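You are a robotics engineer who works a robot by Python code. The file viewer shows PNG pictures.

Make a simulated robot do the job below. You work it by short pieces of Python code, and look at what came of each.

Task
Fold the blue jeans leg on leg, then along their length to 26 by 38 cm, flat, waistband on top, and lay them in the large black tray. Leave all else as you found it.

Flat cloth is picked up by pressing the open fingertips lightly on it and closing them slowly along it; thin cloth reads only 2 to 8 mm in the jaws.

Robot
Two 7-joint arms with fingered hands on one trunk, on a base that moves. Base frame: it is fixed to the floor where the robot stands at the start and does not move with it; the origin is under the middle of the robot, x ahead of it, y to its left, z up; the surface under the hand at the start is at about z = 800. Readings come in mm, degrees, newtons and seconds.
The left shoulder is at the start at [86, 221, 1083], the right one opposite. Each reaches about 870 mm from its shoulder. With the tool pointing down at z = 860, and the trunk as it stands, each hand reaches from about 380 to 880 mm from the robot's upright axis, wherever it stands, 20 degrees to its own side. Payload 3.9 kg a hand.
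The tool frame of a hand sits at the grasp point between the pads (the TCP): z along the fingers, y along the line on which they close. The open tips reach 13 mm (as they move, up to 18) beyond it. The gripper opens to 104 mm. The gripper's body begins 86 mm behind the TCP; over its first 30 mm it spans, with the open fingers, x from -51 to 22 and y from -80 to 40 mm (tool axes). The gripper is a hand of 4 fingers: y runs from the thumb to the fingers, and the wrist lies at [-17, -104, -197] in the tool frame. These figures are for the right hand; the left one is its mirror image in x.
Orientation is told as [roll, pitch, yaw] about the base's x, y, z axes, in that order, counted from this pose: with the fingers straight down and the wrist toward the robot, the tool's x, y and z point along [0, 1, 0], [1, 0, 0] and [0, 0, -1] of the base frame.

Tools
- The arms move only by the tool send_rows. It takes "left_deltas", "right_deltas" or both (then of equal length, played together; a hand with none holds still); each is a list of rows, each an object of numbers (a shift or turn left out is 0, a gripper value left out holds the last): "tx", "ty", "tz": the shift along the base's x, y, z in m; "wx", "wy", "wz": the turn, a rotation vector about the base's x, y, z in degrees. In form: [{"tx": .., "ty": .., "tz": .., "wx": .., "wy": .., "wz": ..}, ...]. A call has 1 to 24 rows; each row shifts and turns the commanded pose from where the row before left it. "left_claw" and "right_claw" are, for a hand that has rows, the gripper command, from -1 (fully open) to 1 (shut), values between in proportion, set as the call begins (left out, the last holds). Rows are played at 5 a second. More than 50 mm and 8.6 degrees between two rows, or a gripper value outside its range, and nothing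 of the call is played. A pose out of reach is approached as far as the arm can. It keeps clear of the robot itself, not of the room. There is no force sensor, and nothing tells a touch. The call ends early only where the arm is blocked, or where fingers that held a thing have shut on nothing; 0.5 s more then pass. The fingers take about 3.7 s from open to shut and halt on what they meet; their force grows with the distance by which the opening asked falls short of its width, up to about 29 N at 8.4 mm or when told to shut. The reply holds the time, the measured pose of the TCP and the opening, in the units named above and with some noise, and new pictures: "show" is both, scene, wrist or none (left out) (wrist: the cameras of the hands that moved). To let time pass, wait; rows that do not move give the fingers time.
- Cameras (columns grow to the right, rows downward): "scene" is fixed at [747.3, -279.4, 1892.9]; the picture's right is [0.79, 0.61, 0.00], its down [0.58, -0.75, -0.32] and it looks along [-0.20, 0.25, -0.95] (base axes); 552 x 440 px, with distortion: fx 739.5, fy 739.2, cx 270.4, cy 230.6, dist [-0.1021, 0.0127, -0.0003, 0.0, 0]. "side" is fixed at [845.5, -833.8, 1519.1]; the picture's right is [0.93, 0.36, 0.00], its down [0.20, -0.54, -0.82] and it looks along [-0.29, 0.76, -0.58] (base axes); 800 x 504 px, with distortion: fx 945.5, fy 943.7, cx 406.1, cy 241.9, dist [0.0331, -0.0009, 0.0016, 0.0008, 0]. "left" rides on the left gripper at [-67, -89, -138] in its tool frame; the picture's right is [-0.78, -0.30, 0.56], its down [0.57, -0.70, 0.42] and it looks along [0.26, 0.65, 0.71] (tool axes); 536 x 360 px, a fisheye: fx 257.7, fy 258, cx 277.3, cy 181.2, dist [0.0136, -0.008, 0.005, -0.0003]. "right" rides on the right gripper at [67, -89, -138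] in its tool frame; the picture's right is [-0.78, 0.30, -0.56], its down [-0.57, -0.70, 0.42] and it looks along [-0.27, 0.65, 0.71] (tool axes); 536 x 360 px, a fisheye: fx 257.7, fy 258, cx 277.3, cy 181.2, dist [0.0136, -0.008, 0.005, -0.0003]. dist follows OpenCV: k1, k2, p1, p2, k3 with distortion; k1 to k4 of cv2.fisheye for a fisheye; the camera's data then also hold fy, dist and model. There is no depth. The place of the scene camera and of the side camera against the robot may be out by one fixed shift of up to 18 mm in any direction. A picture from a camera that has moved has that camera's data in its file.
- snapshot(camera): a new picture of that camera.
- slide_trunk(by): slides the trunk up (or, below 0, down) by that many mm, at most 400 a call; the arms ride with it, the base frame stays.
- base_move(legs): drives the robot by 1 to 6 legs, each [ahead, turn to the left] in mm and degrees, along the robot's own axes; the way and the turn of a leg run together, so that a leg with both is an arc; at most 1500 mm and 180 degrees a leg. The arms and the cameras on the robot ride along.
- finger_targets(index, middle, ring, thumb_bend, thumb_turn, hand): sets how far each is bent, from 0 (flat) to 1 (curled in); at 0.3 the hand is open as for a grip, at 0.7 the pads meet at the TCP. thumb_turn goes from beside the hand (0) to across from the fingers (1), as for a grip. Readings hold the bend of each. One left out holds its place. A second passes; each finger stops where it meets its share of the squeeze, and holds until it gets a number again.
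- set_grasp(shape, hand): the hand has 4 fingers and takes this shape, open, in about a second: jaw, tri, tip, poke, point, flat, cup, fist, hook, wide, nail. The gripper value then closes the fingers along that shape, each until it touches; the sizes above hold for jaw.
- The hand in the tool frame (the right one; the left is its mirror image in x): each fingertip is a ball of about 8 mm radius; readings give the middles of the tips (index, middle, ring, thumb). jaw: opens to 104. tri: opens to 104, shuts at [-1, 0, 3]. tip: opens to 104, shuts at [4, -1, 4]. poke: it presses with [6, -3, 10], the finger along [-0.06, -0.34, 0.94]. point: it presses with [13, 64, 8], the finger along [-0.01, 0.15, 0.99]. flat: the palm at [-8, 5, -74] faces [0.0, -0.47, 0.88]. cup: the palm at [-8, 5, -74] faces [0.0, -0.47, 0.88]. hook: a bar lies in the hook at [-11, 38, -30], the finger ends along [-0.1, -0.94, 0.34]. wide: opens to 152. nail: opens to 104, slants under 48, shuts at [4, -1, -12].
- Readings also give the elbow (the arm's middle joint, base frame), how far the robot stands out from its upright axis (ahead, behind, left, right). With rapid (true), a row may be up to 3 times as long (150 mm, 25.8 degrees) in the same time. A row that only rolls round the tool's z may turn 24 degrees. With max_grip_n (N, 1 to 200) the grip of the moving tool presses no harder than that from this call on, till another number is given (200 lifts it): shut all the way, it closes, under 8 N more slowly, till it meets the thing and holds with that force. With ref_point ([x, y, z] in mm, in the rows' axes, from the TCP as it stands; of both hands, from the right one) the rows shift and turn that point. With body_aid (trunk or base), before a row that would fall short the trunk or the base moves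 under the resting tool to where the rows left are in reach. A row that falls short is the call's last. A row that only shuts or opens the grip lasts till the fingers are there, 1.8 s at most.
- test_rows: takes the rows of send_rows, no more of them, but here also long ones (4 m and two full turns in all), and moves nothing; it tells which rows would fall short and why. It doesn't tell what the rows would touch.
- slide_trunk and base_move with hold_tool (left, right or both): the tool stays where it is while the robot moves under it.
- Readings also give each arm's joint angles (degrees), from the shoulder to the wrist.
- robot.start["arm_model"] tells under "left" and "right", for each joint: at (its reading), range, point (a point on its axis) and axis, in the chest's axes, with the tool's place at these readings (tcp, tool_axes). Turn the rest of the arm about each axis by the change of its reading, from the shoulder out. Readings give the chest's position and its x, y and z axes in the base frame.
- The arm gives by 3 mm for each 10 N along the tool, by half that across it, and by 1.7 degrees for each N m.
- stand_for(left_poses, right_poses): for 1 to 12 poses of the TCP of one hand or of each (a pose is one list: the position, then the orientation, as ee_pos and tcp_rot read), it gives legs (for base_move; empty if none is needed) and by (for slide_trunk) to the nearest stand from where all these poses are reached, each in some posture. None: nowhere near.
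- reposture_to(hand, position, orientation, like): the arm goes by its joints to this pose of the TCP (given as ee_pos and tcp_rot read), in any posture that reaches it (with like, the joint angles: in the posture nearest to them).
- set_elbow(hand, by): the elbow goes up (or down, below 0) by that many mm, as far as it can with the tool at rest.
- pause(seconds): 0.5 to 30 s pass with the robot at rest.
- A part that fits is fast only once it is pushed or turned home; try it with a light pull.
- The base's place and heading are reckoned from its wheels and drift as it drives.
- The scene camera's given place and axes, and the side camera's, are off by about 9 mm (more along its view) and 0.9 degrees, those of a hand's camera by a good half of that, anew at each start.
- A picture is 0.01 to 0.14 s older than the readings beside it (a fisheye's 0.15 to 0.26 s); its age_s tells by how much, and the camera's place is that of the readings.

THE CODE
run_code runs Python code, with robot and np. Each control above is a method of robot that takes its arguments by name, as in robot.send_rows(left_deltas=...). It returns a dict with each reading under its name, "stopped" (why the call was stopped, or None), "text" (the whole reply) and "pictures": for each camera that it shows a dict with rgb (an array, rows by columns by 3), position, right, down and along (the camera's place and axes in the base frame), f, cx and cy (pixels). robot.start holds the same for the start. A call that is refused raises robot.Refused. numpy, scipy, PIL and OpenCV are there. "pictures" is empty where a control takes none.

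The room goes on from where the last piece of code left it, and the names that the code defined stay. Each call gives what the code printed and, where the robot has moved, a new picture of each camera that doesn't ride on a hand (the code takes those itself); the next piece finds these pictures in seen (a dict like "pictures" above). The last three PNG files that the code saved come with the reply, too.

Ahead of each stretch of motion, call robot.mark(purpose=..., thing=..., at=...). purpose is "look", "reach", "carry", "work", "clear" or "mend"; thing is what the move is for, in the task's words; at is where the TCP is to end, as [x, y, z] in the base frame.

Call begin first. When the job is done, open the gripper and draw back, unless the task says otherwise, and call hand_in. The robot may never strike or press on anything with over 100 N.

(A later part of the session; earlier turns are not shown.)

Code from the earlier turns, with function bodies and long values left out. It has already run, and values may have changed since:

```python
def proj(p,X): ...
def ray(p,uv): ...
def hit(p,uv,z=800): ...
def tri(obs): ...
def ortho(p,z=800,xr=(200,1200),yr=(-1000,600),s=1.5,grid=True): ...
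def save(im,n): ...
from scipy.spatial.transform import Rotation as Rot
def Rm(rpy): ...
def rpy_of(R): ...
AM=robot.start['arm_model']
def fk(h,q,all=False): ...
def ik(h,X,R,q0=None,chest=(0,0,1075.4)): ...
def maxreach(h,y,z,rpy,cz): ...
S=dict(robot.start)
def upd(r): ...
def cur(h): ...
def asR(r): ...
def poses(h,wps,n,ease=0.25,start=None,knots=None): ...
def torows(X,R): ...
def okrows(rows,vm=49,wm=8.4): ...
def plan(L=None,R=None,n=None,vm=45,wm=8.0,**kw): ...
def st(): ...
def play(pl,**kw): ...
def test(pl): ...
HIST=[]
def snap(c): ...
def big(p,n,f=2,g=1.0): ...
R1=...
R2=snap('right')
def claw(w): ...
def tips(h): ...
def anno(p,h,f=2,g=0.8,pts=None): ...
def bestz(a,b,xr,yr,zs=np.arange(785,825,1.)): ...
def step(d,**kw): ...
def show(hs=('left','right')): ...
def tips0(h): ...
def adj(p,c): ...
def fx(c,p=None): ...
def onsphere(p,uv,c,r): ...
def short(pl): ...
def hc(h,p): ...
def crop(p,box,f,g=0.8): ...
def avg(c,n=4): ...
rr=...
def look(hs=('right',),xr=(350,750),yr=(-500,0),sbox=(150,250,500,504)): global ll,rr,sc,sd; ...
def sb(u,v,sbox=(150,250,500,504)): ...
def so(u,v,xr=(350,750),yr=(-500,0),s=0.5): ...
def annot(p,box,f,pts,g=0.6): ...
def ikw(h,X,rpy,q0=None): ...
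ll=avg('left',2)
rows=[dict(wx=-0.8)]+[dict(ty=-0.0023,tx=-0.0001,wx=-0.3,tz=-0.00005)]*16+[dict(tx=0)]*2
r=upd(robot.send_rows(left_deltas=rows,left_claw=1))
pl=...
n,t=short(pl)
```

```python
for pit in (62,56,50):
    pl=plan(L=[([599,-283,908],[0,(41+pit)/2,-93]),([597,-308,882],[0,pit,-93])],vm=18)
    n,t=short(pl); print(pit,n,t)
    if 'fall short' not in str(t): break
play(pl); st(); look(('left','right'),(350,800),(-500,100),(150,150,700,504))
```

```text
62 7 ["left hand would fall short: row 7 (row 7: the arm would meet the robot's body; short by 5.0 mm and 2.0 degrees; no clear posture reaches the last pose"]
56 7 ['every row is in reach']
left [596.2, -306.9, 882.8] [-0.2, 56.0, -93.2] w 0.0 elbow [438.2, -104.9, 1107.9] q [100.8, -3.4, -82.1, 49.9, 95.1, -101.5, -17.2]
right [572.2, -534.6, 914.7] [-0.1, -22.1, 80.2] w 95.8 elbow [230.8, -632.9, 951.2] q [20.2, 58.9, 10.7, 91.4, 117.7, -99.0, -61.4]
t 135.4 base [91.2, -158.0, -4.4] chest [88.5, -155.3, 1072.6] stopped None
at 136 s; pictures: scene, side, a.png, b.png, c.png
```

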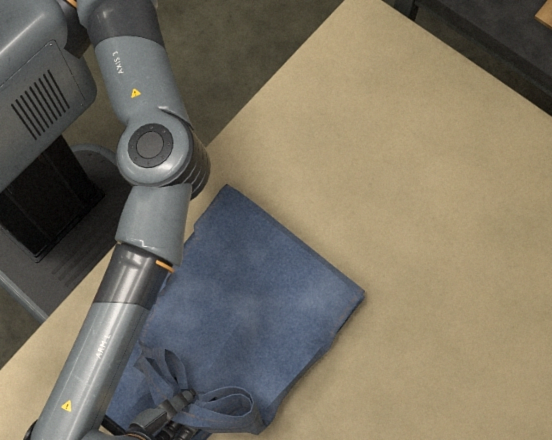

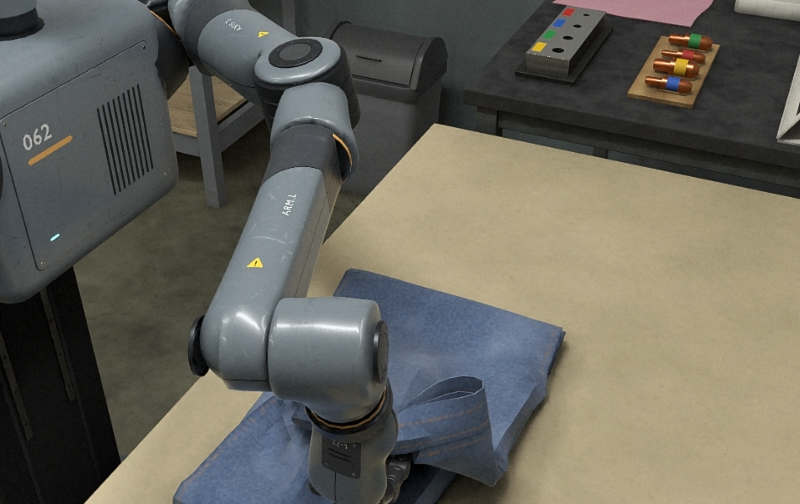

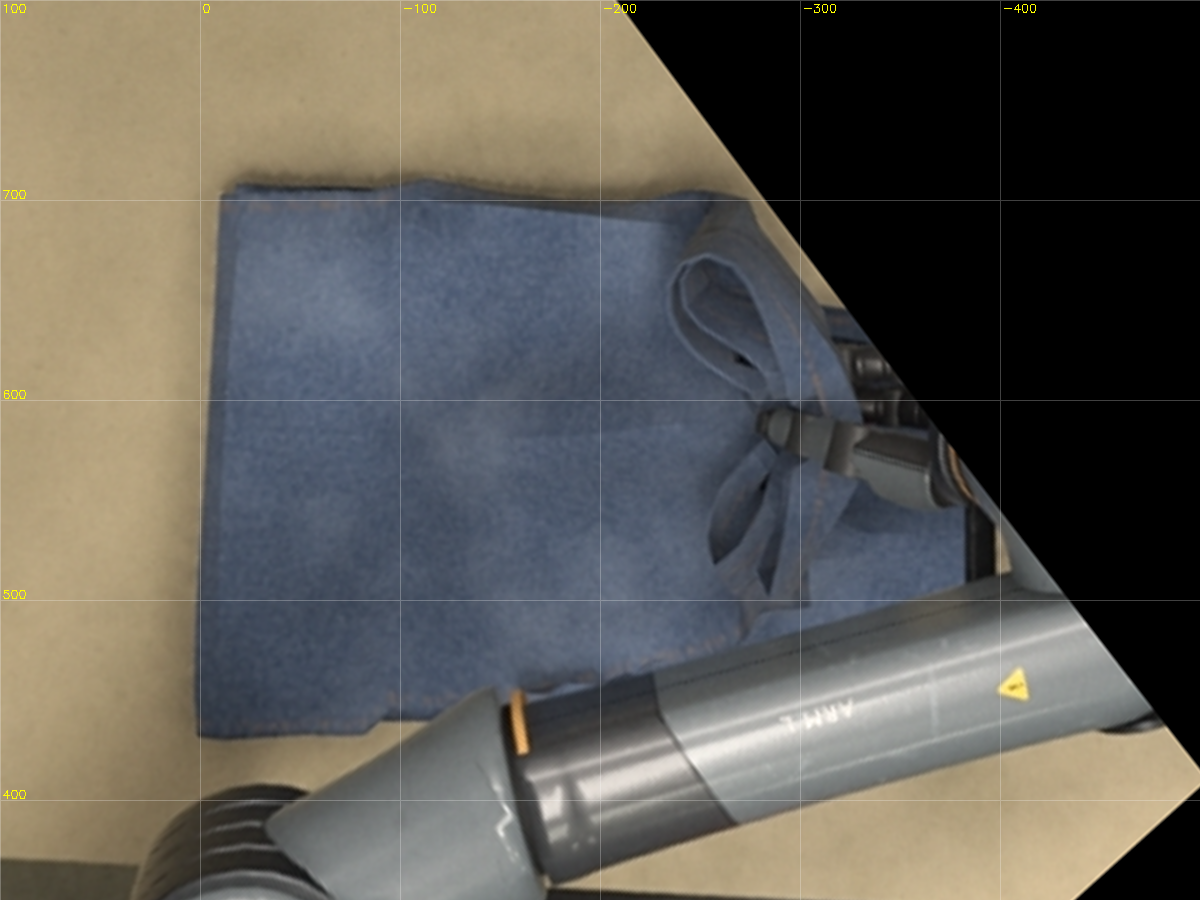

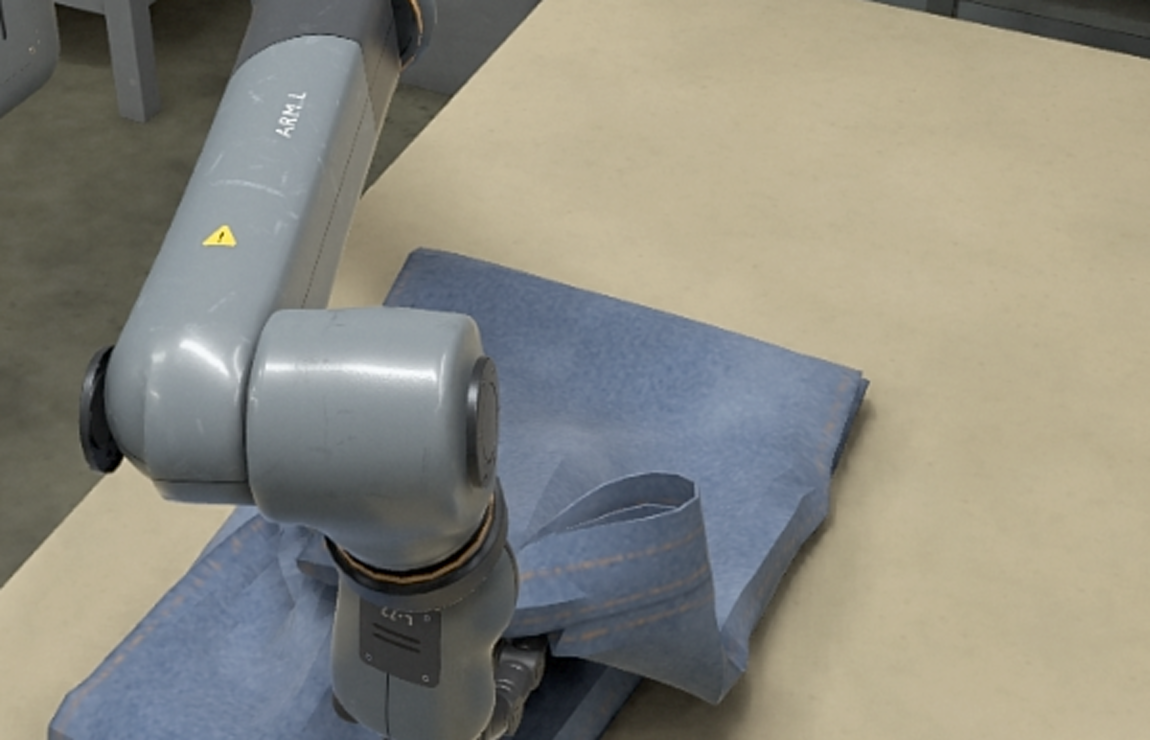

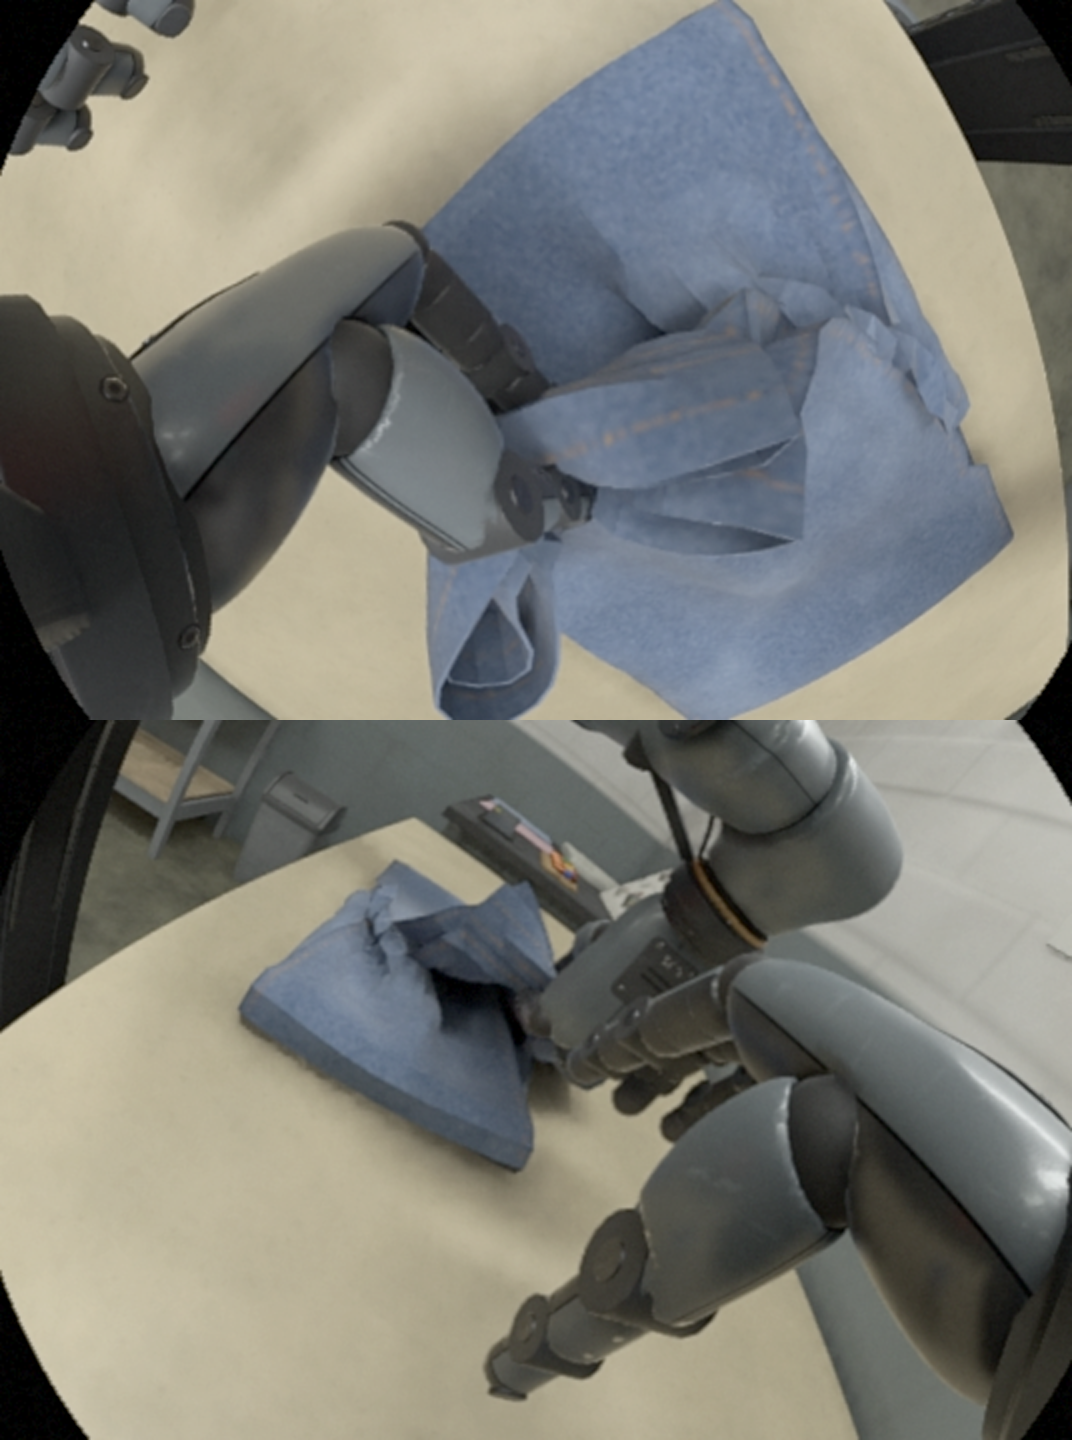

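```python
W=[([594,-336,876],[0,46,-93])]
W2=[([593,-362,895],[0,42,-93]),([592,-388,930],[0,33,-93]),([592,-392,985],[0,22,-93])]
print(short(plan(L=W+W2,vm=20)))
pl=plan(L=W,vm=12); n,t=short(pl); print(n,t)
if 'fall short' not in str(t):
    play(pl); st(); look((),(350,800),(-500,100),(150,150,700,504))
```

```text
(15, ['every row is in reach'])
3 ['every row is in reach']
left [594.7, -336.8, 876.0] [0.1, 45.9, -92.7] w 0.0 elbow [443.0, -94.9, 1117.0] q [101.4, -0.9, -81.8, 53.3, 98.7, -92.2, -15.5]
right [572.2, -534.8, 914.6] [-0.1, -22.1, 80.2] w 95.8 elbow [231.0, -632.8, 952.0] q [20.1, 58.8, 10.7, 91.4, 117.6, -98.9, -61.6]
t 136.8 base [91.2, -158.0, -4.4] chest [88.4, -155.5, 1074.2] stopped None
at 137 s; pictures: scene, side, a.png, b.png
```

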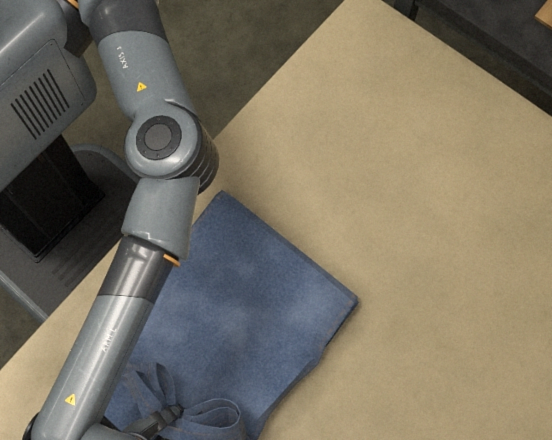

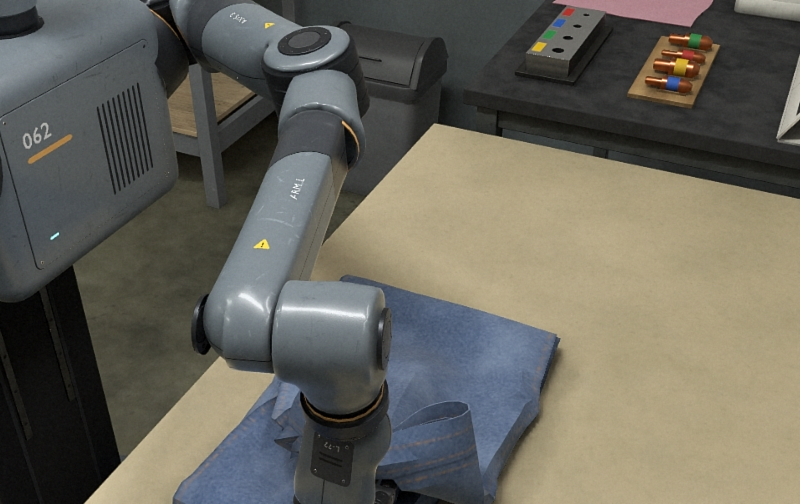

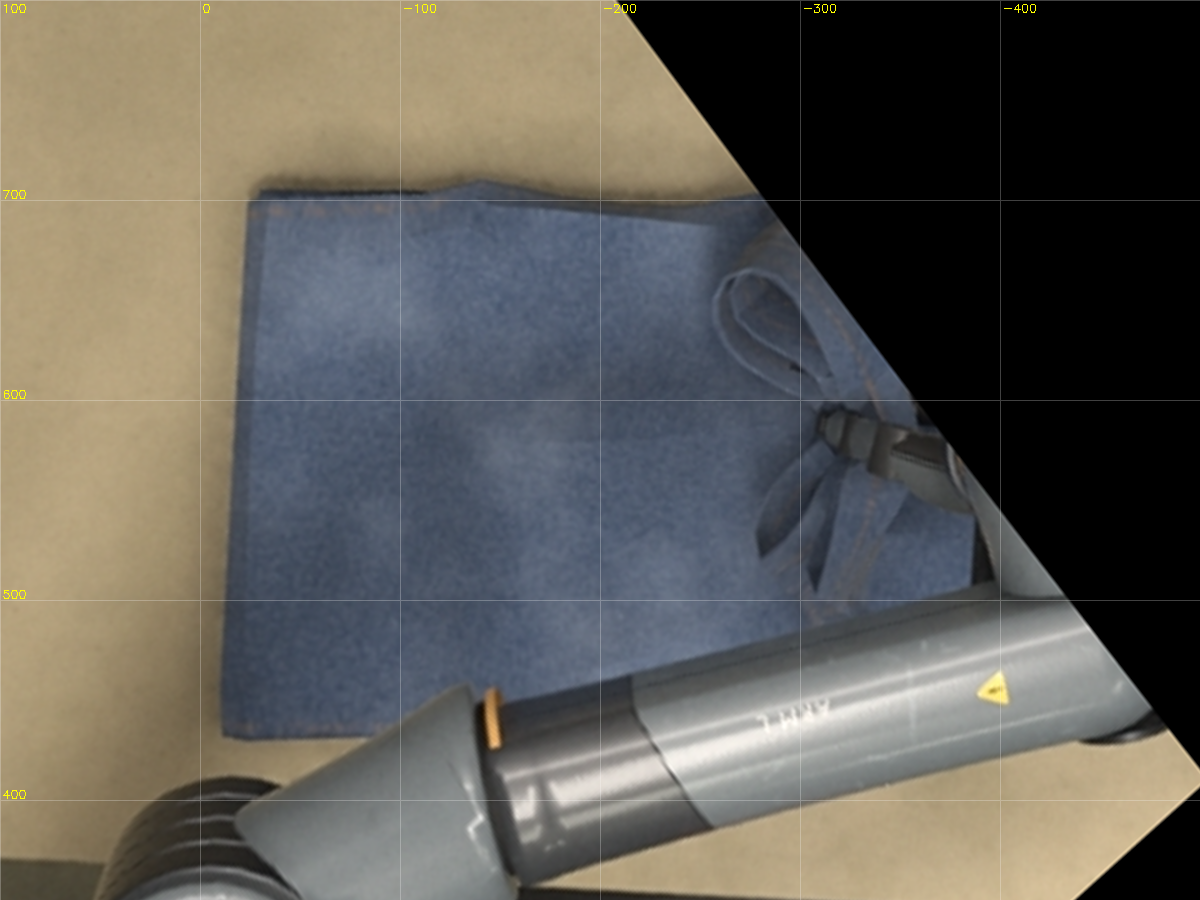

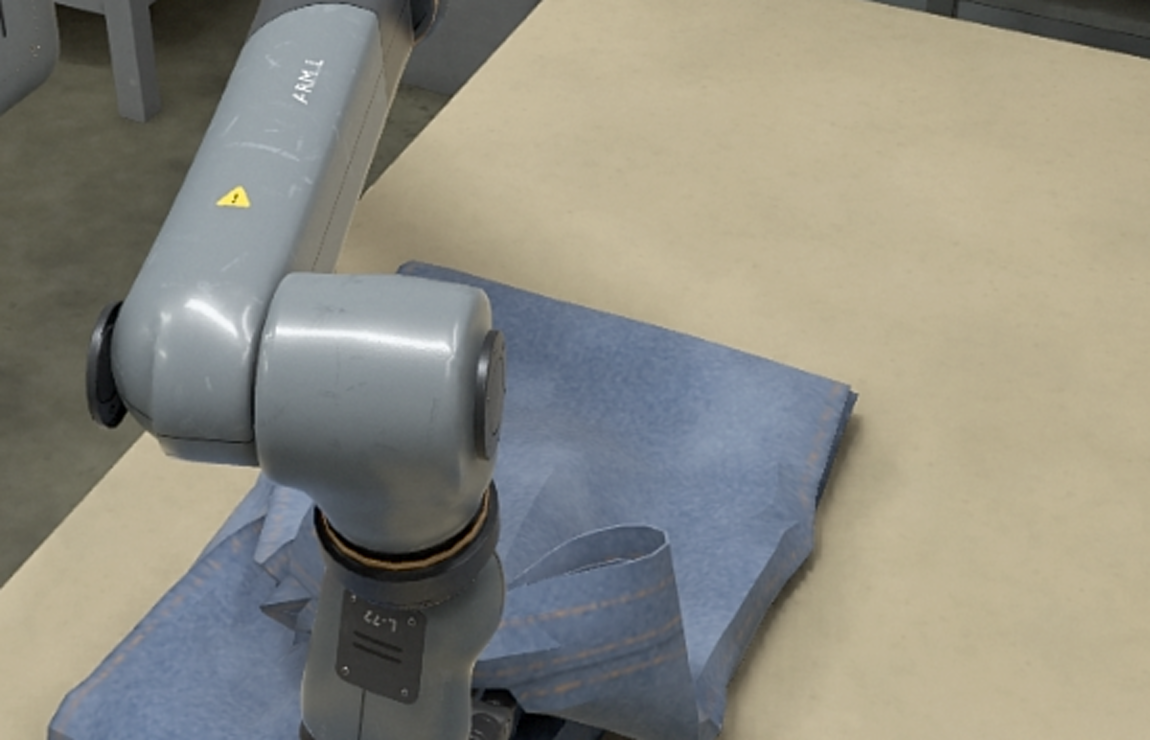

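```python
robot.mark(purpose='clear',thing='waistband of the blue jeans',at=[592,-392,985])
pl=plan(L=W2,vm=20)
pl['left_deltas']=[dict(tz=0.0008)]*9+pl['left_deltas']
print(short(pl))
play(pl,left_claw=claw(70)); st(); look(('left','right'),(350,800),(-500,100),(150,150,700,504))
```

```text
(18, ['every row is in reach'])
left [591.5, -392.7, 991.7] [0.1, 22.3, -93.0] w 69.5 elbow [450.8, -57.9, 1173.9] q [108.4, 9.8, -71.3, 60.5, 107.6, -81.9, -14.9]
right [572.1, -534.7, 914.8] [-0.1, -22.1, 80.2] w 95.8 elbow [231.0, -632.8, 952.0] q [20.2, 58.9, 10.7, 91.4, 117.7, -99.0, -61.4]
t 141.7 base [91.2, -158.0, -4.4] chest [88.2, -155.5, 1072.7] stopped None
at 142 s; pictures: scene, side, a.png, b.png, c.png
```

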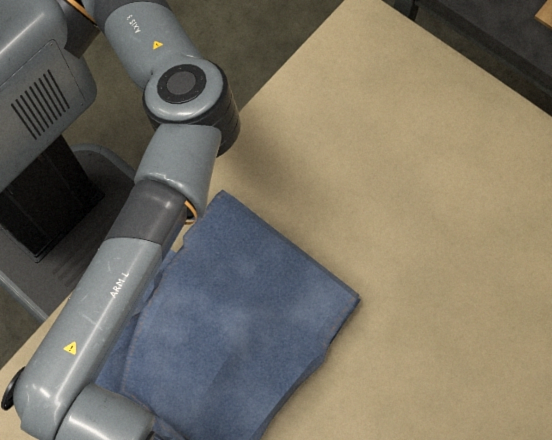

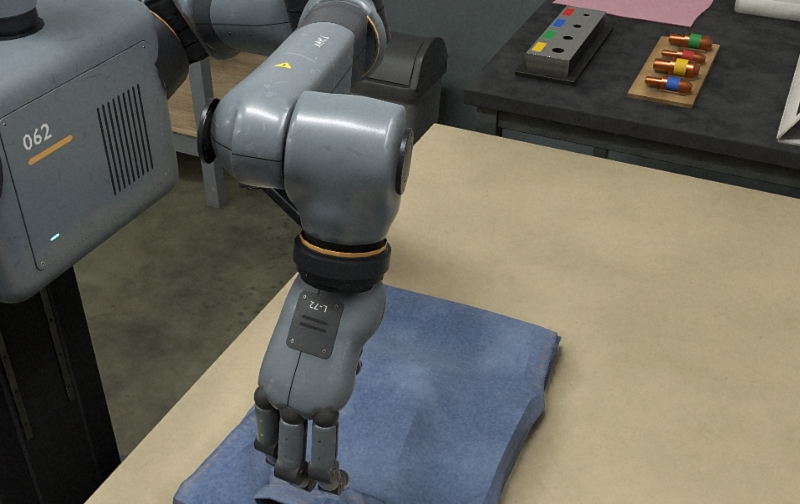

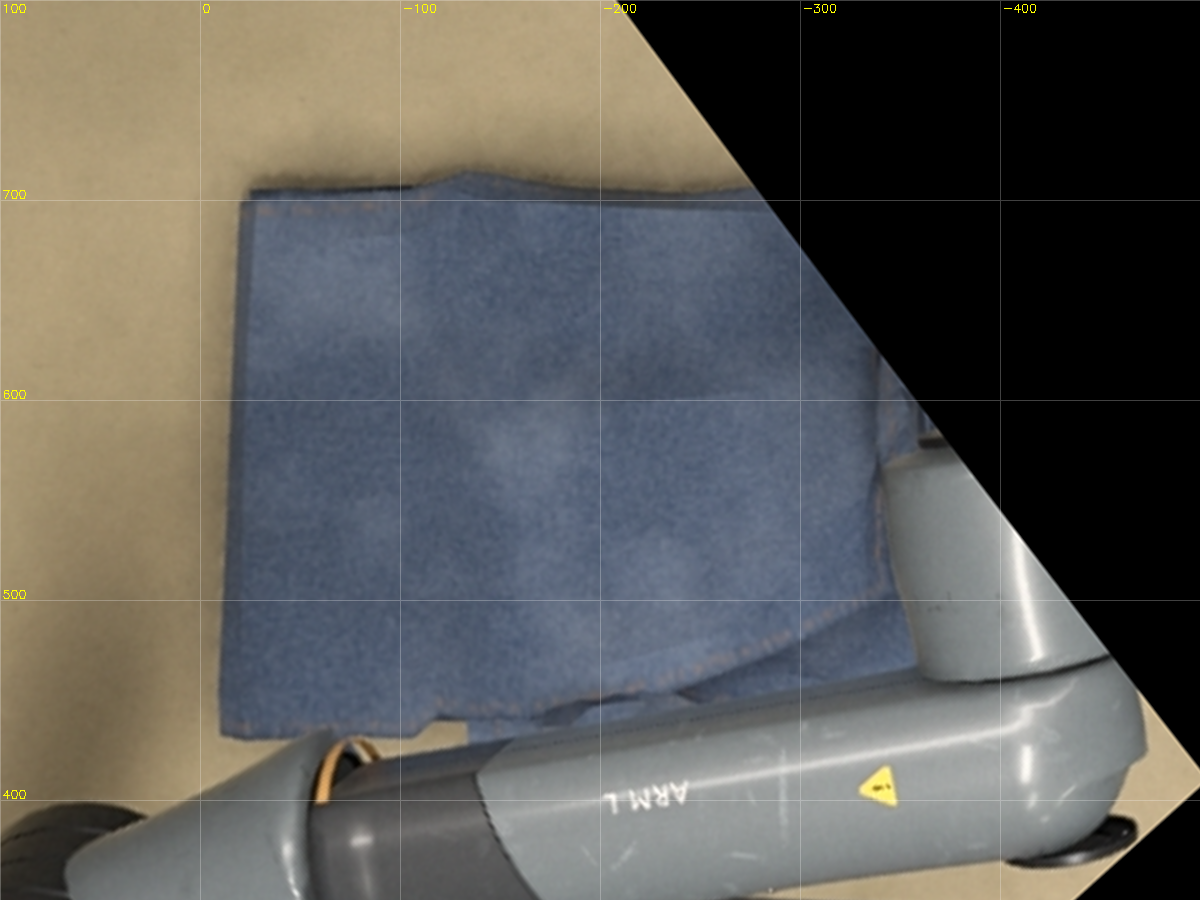

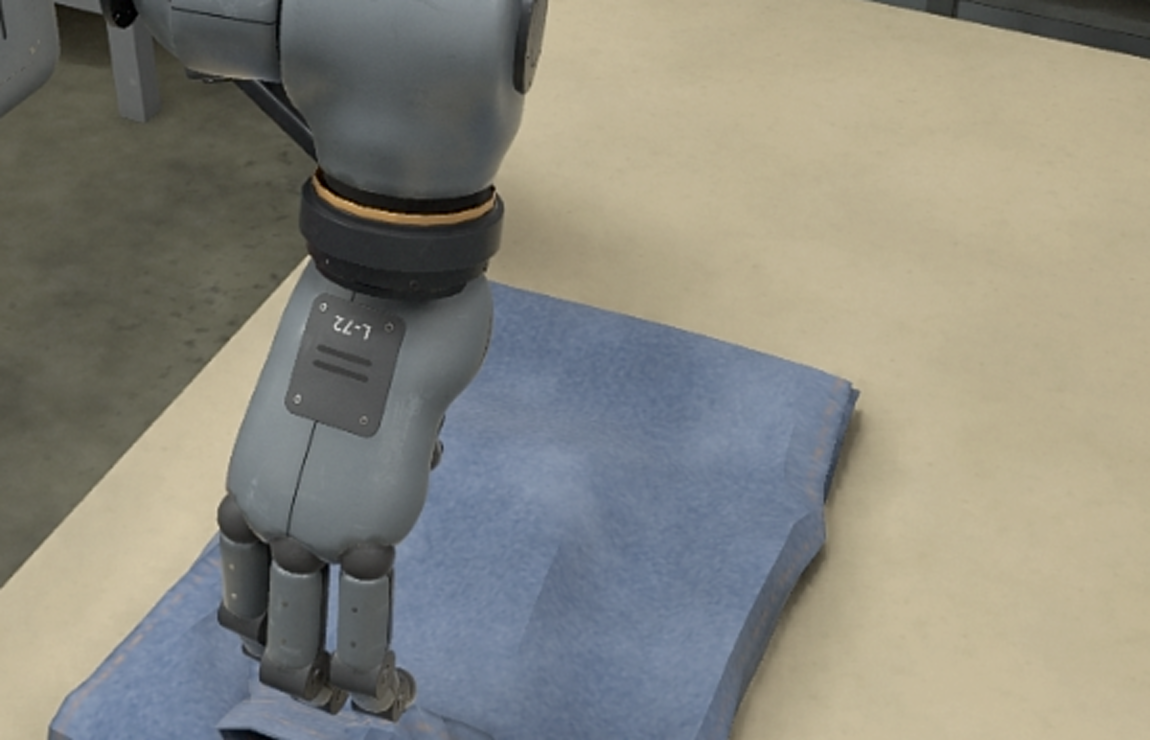

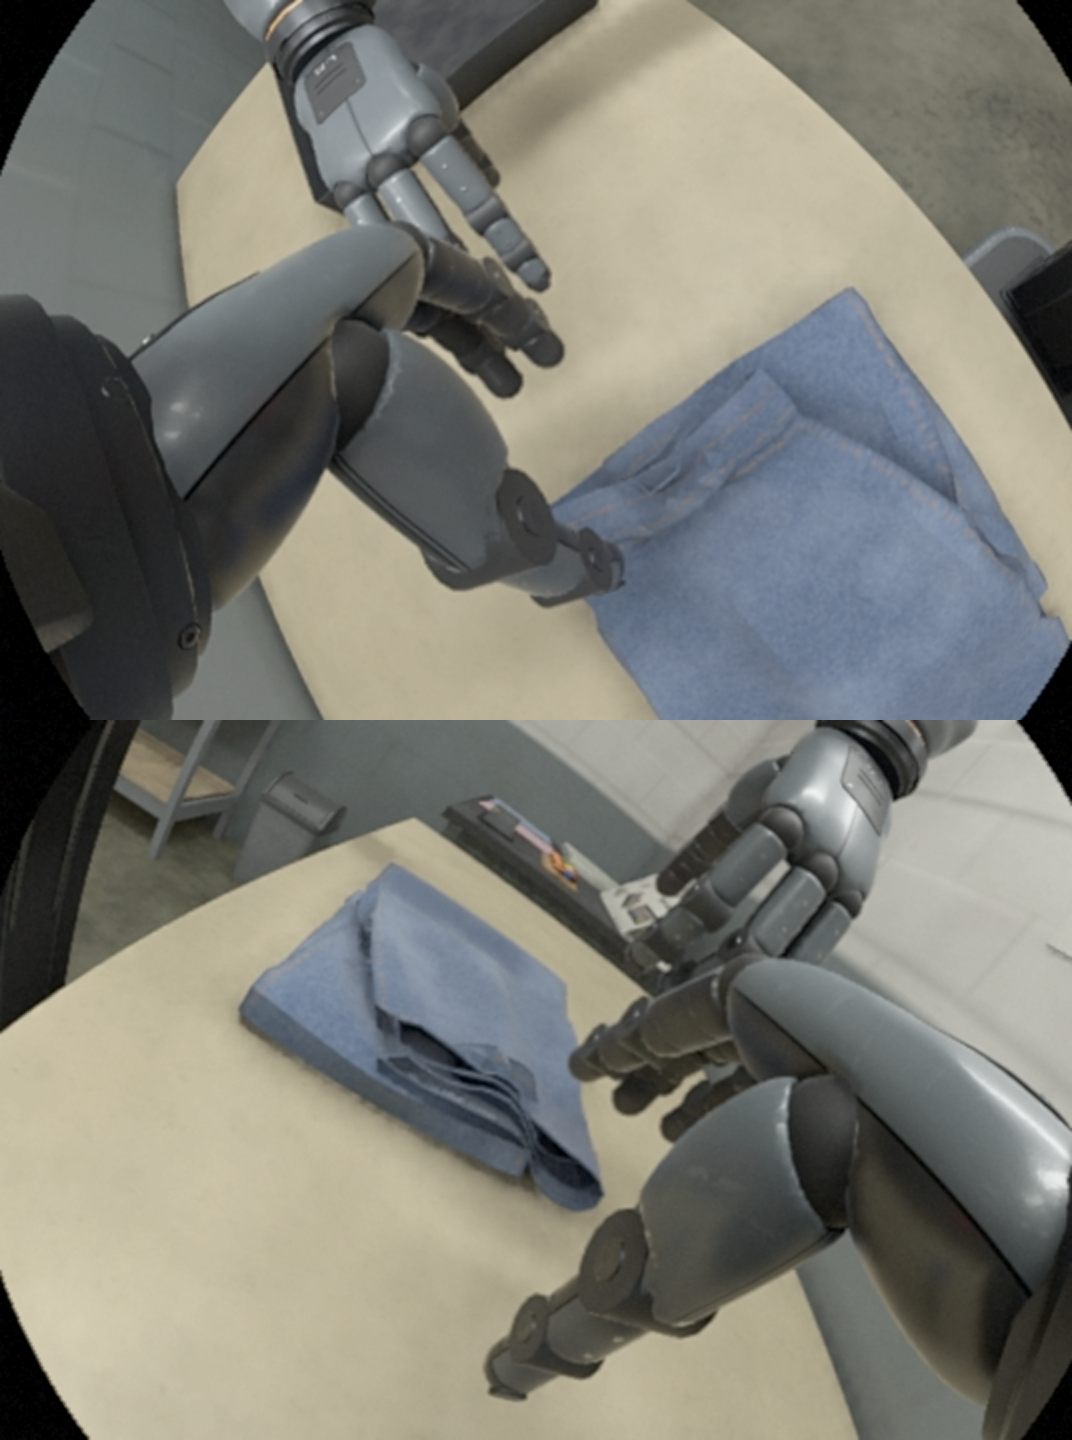

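```python
llx=hc('left',ll); rrx=hc('right',rr)
save(crop(rr,(100,60,340,270),5,0.7),'a.png')
save(np.hstack([ortho(llx,835,(380,780),(-480,-180),0.5),ortho(rrx,815,(380,780),(-480,-180),0.5)]),'b.png')
def gam(p,g=0.6):
    q=dict(p); q['rgb']=big(p,None,1,g); return q
save(np.hstack([ortho(gam(R1),0,(-900,700),(-2600,-300),3.5),ortho(gam(R2),0,(-900,700),(-2600,-300),3.5)]),'c.png')
print('machine label',tri([(R1,(423.5,276)),(R2,(436,319))]),'pot',tri([(R1,(399,285)),(R2,(406,320))]))
print('foot',hit(R1,(394,348),0),hit(R1,(394,348),60))
```

```text
machine label (array([  -39. , -1443.8,   817.6]), [3.172660336498663, 3.1726603364988955]) pot (array([  -92.2, -1587.1,   613.3]), [0.39117884699482675, 0.3911788469945461])
foot [ -909.7 -2123.3     0. ] [ -843.9 -2037.2    60. ]
at 142 s; pictures: a.png, b.png, c.png
```

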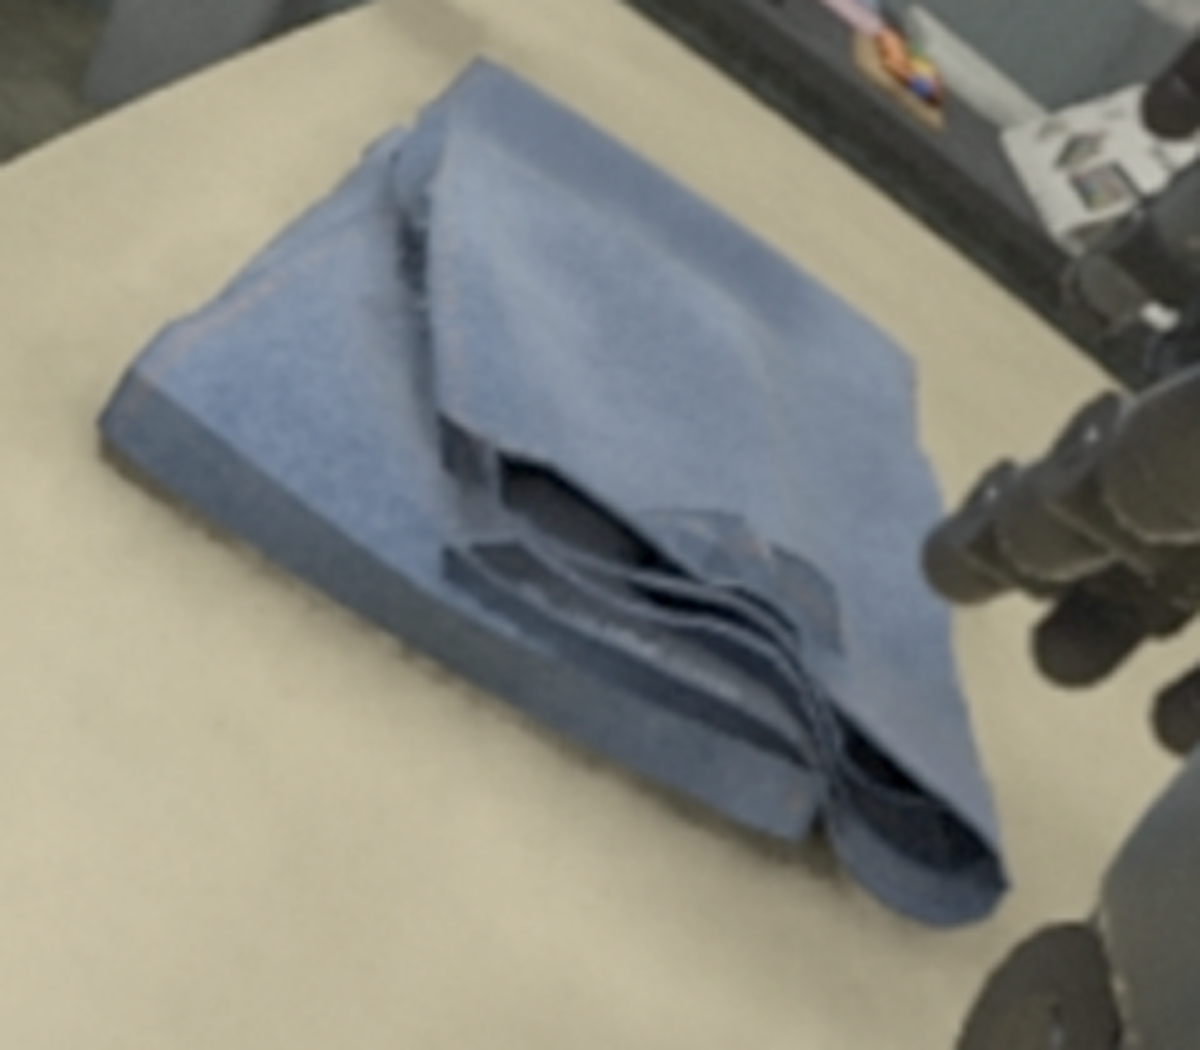

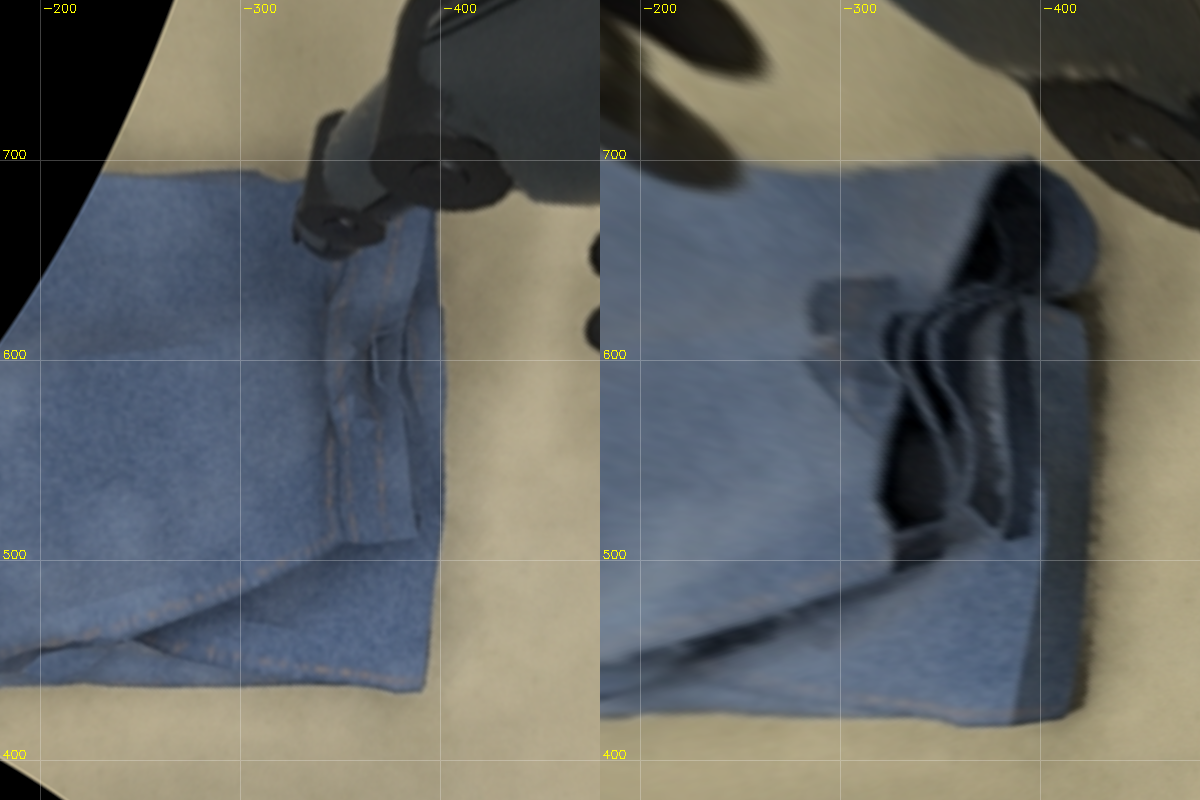

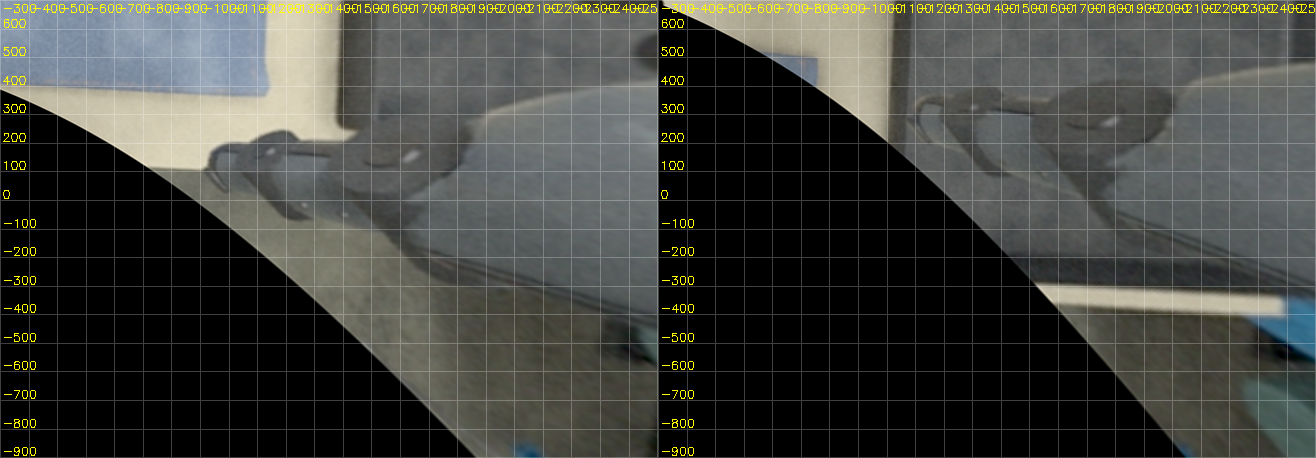

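```python
save(np.hstack([crop(R1,(340,200,536,360),3.4,0.6),crop(R2,(340,200,536,360),3.4,0.6)]),'a.png')
Ls=[p for c,p in HIST if c=='left']
save(np.hstack([ortho(gam(R1),820,(-700,900),(-2000,-700),2.2),ortho(gam(R2),820,(-700,900),(-2000,-700),2.2)]),'b.png')
def armpts(h,X,rpy,q0,base=None):
    if base is None: c=np.array(S['chest position']); A=np.array(S['chest axes'])
    else: c=np.array([base[0],base[1],base[3]]); A=Rot.from_euler('z',base[2],degrees=True).as_matrix().T
    q,e=ik(h,A@(np.array(X,float)-c),A@asR(rpy),q0,(0,0,0))
    _,_,p=fk(h,q,True); p=[A.T@v+c for v in p]
    d4=p[4]-p[3]
    # forearm axis from joint 5
    m=AM[h]; R=np.eye(3)
    ax=[]
    for i in range(7):
        a=np.array(m['axis'][i]); ax.append(A.T@R@a); R=R@Rot.from_rotvec(a/np.linalg.norm(a)*np.radians(q[i]-m['at'][i])).as_matrix()
    off=(p[4]-p[5])@ax[5]; fw=p[5]+off*ax[5]; end=fw+np.sign(off)*45*ax[5]
    low=min(end[2],p[5][2]-np.sign(off)*55*ax[5][2])-45*np.sqrt(1-ax[5][2]**2)
    return q,round(e,1),'elbow',p[3],'wrist',p[5],'forearm end',fw,'low',round(low)
for pit in (-10,-20,-30,-40):
    print(pit,*armpts('right',[565,-370,822],[0,pit,87],S['right_joint angles']))
for pit in (-10,-20,-30,-40):
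    print(pit,*armpts('left',[580,-55,822],[0,pit,-93],[30,50,-10,90,90,-90,-60]))
```

```text
-10 [ 20.5  49.8 -10.5 112.5  97.4 -86.1 -51.5] 0.0 elbow [ 246.3 -600.7  907.7] wrist [ 574.5 -507.7  997.4] forearm end [ 537.9 -472.9 1032.6] low 929
-20 [ 17.1  47.7  -6.2 108.8 104.7 -84.7 -57.6] 0.0 elbow [ 233.9 -596.1  895.5] wrist [ 573. -536.  971.] forearm end [ 541.6 -506.  1014.6] low 900
-30 [ 14.6  44.5  -2.5 104.3 111.4 -85.  -63.5] 0.0 elbow [ 225.4 -586.8  881.3] wrist [ 571.8 -559.3  940. ] forearm end [ 545.5 -536.4  990.7] low 869
-40 [ 13.   40.5   0.8  99.2 117.5 -86.7 -68.8] 0.0 elbow [ 220.8 -573.6  866.7] wrist [ 570.8 -576.9  905.4] forearm end [ 549.3 -562.9  961.4] low 837
-10 [ 19.9  45.  -12.6 117.6  90.4 -84.2 -44.1] 0.0 elbow [310.6 244.4 889.2] wrist [604.   80.9 997.4] forearm end [ 558.3   54.1 1028.7] low 931
-20 [ 15.6  42.6  -7.6 115.   97.1 -81.9 -50.7] 0.0 elbow [292.6 240.9 874.8] wrist [605.5 109.3 971. ] forearm end [ 565.3   85.4 1010.9] low 901
-30 [ 12.3  39.   -3.2 111.4 103.8 -81.5 -57.4] 0.0 elbow [277.9 231.4 859.3] wrist [606.7 132.6 940. ] forearm end [572.5 114.1 987.7] low 869
-40 [ 10.   34.7   0.6 107.  110.1 -82.5 -63.6] 0.0 elbow [266.9 217.2 844.4] wrist [607.6 150.2 905.4] forearm end [579.7 139.2 959.1] low 835
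at 142 s; pictures: a.png, b.png
```

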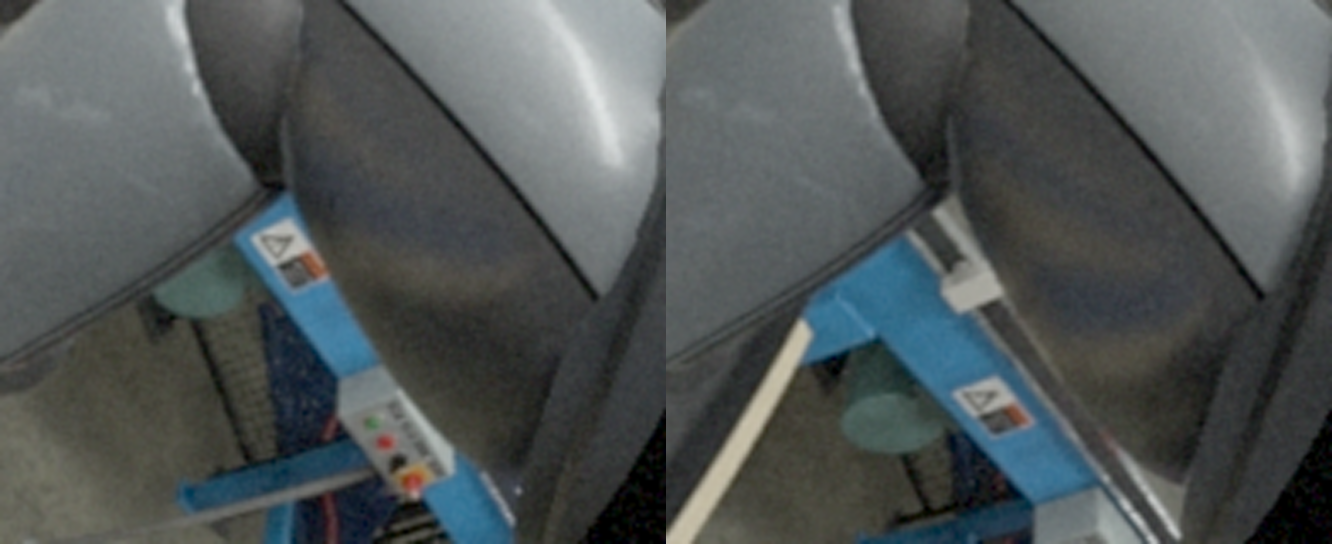

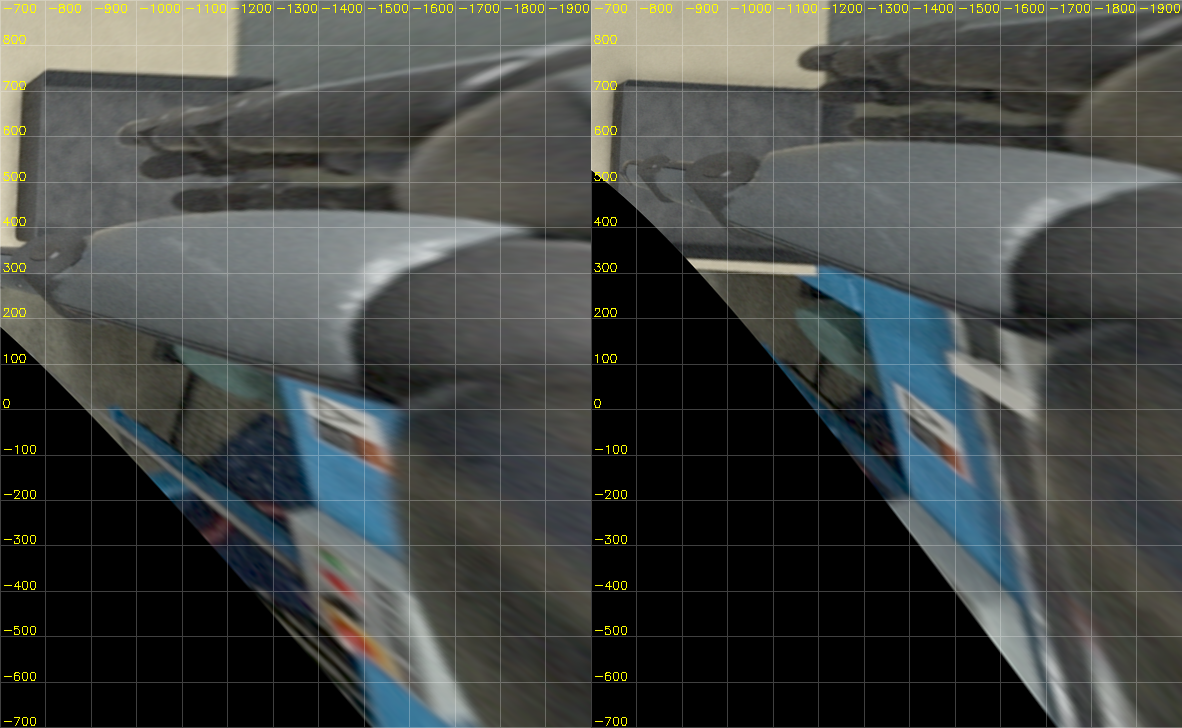

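```python
Lw=[([580,-220,960],[0,5,-93]),([564,-45,893],[0,-14,-93])]
Rw=[([566,-470,915],[0,-17,84]),([556,-380,897],[0,-12,87])]
pl=plan(L=Lw,R=Rw,knots=[.5,1]); n,t=short(pl); print(n,t)
if 'fall short' not in str(t):
    robot.mark(purpose='reach',thing='folded blue jeans',at=[556,-376,819])
    play(pl,left_claw=claw(73),right_claw=claw(80)); st(); show()
    look(('left','right'),(350,800),(-500,100),(150,150,700,504))
    llx=hc('left',ll); rrx=hc('right',rr)
    save(np.vstack([anno(llx,'left',g=0.7),anno(rrx,'right',g=0.7)]),'c.png')
    save(np.hstack([ortho(llx,818,(380,780),(-250,50),0.5),ortho(rrx,813,(380,780),(-480,-180),0.5)]),'b.png')
```

```text
11 ['every row is in reach']
left [564.0, -44.6, 893.2] [0.3, -14.2, -93.4] w 71.4 elbow [315.9, 318.1, 1114.1] q [56.9, 88.9, -53.3, 121.4, 137.4, -52.4, -58.2]
right [555.8, -380.5, 897.2] [0.1, -11.7, 86.8] w 82.1 elbow [252.0, -619.1, 937.0] q [23.9, 55.4, -4.3, 115.1, 107.2, -89.0, -45.7]
t 144.4 base [91.2, -158.0, -4.4] chest [88.3, -155.2, 1071.4] stopped None
left [564.0, -44.6, 893.2] [0.3, -14.2, -93.4] 71.4 [[-11.7, 43.0, 4.4], [11.3, 44.7, 4.8], [32.6, 43.8, 0.9], [-0.4, -45.0, 2.7]]
right [555.8, -380.5, 897.2] [0.1, -11.7, 86.8] 82.1 [[11.0, 48.5, 4.7], [-10.2, 46.8, 4.3], [-34.0, 47.8, 0.0], [0.6, -48.2, 3.6]]
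at 144 s; pictures: scene, side, a.png, c.png, b.png
```

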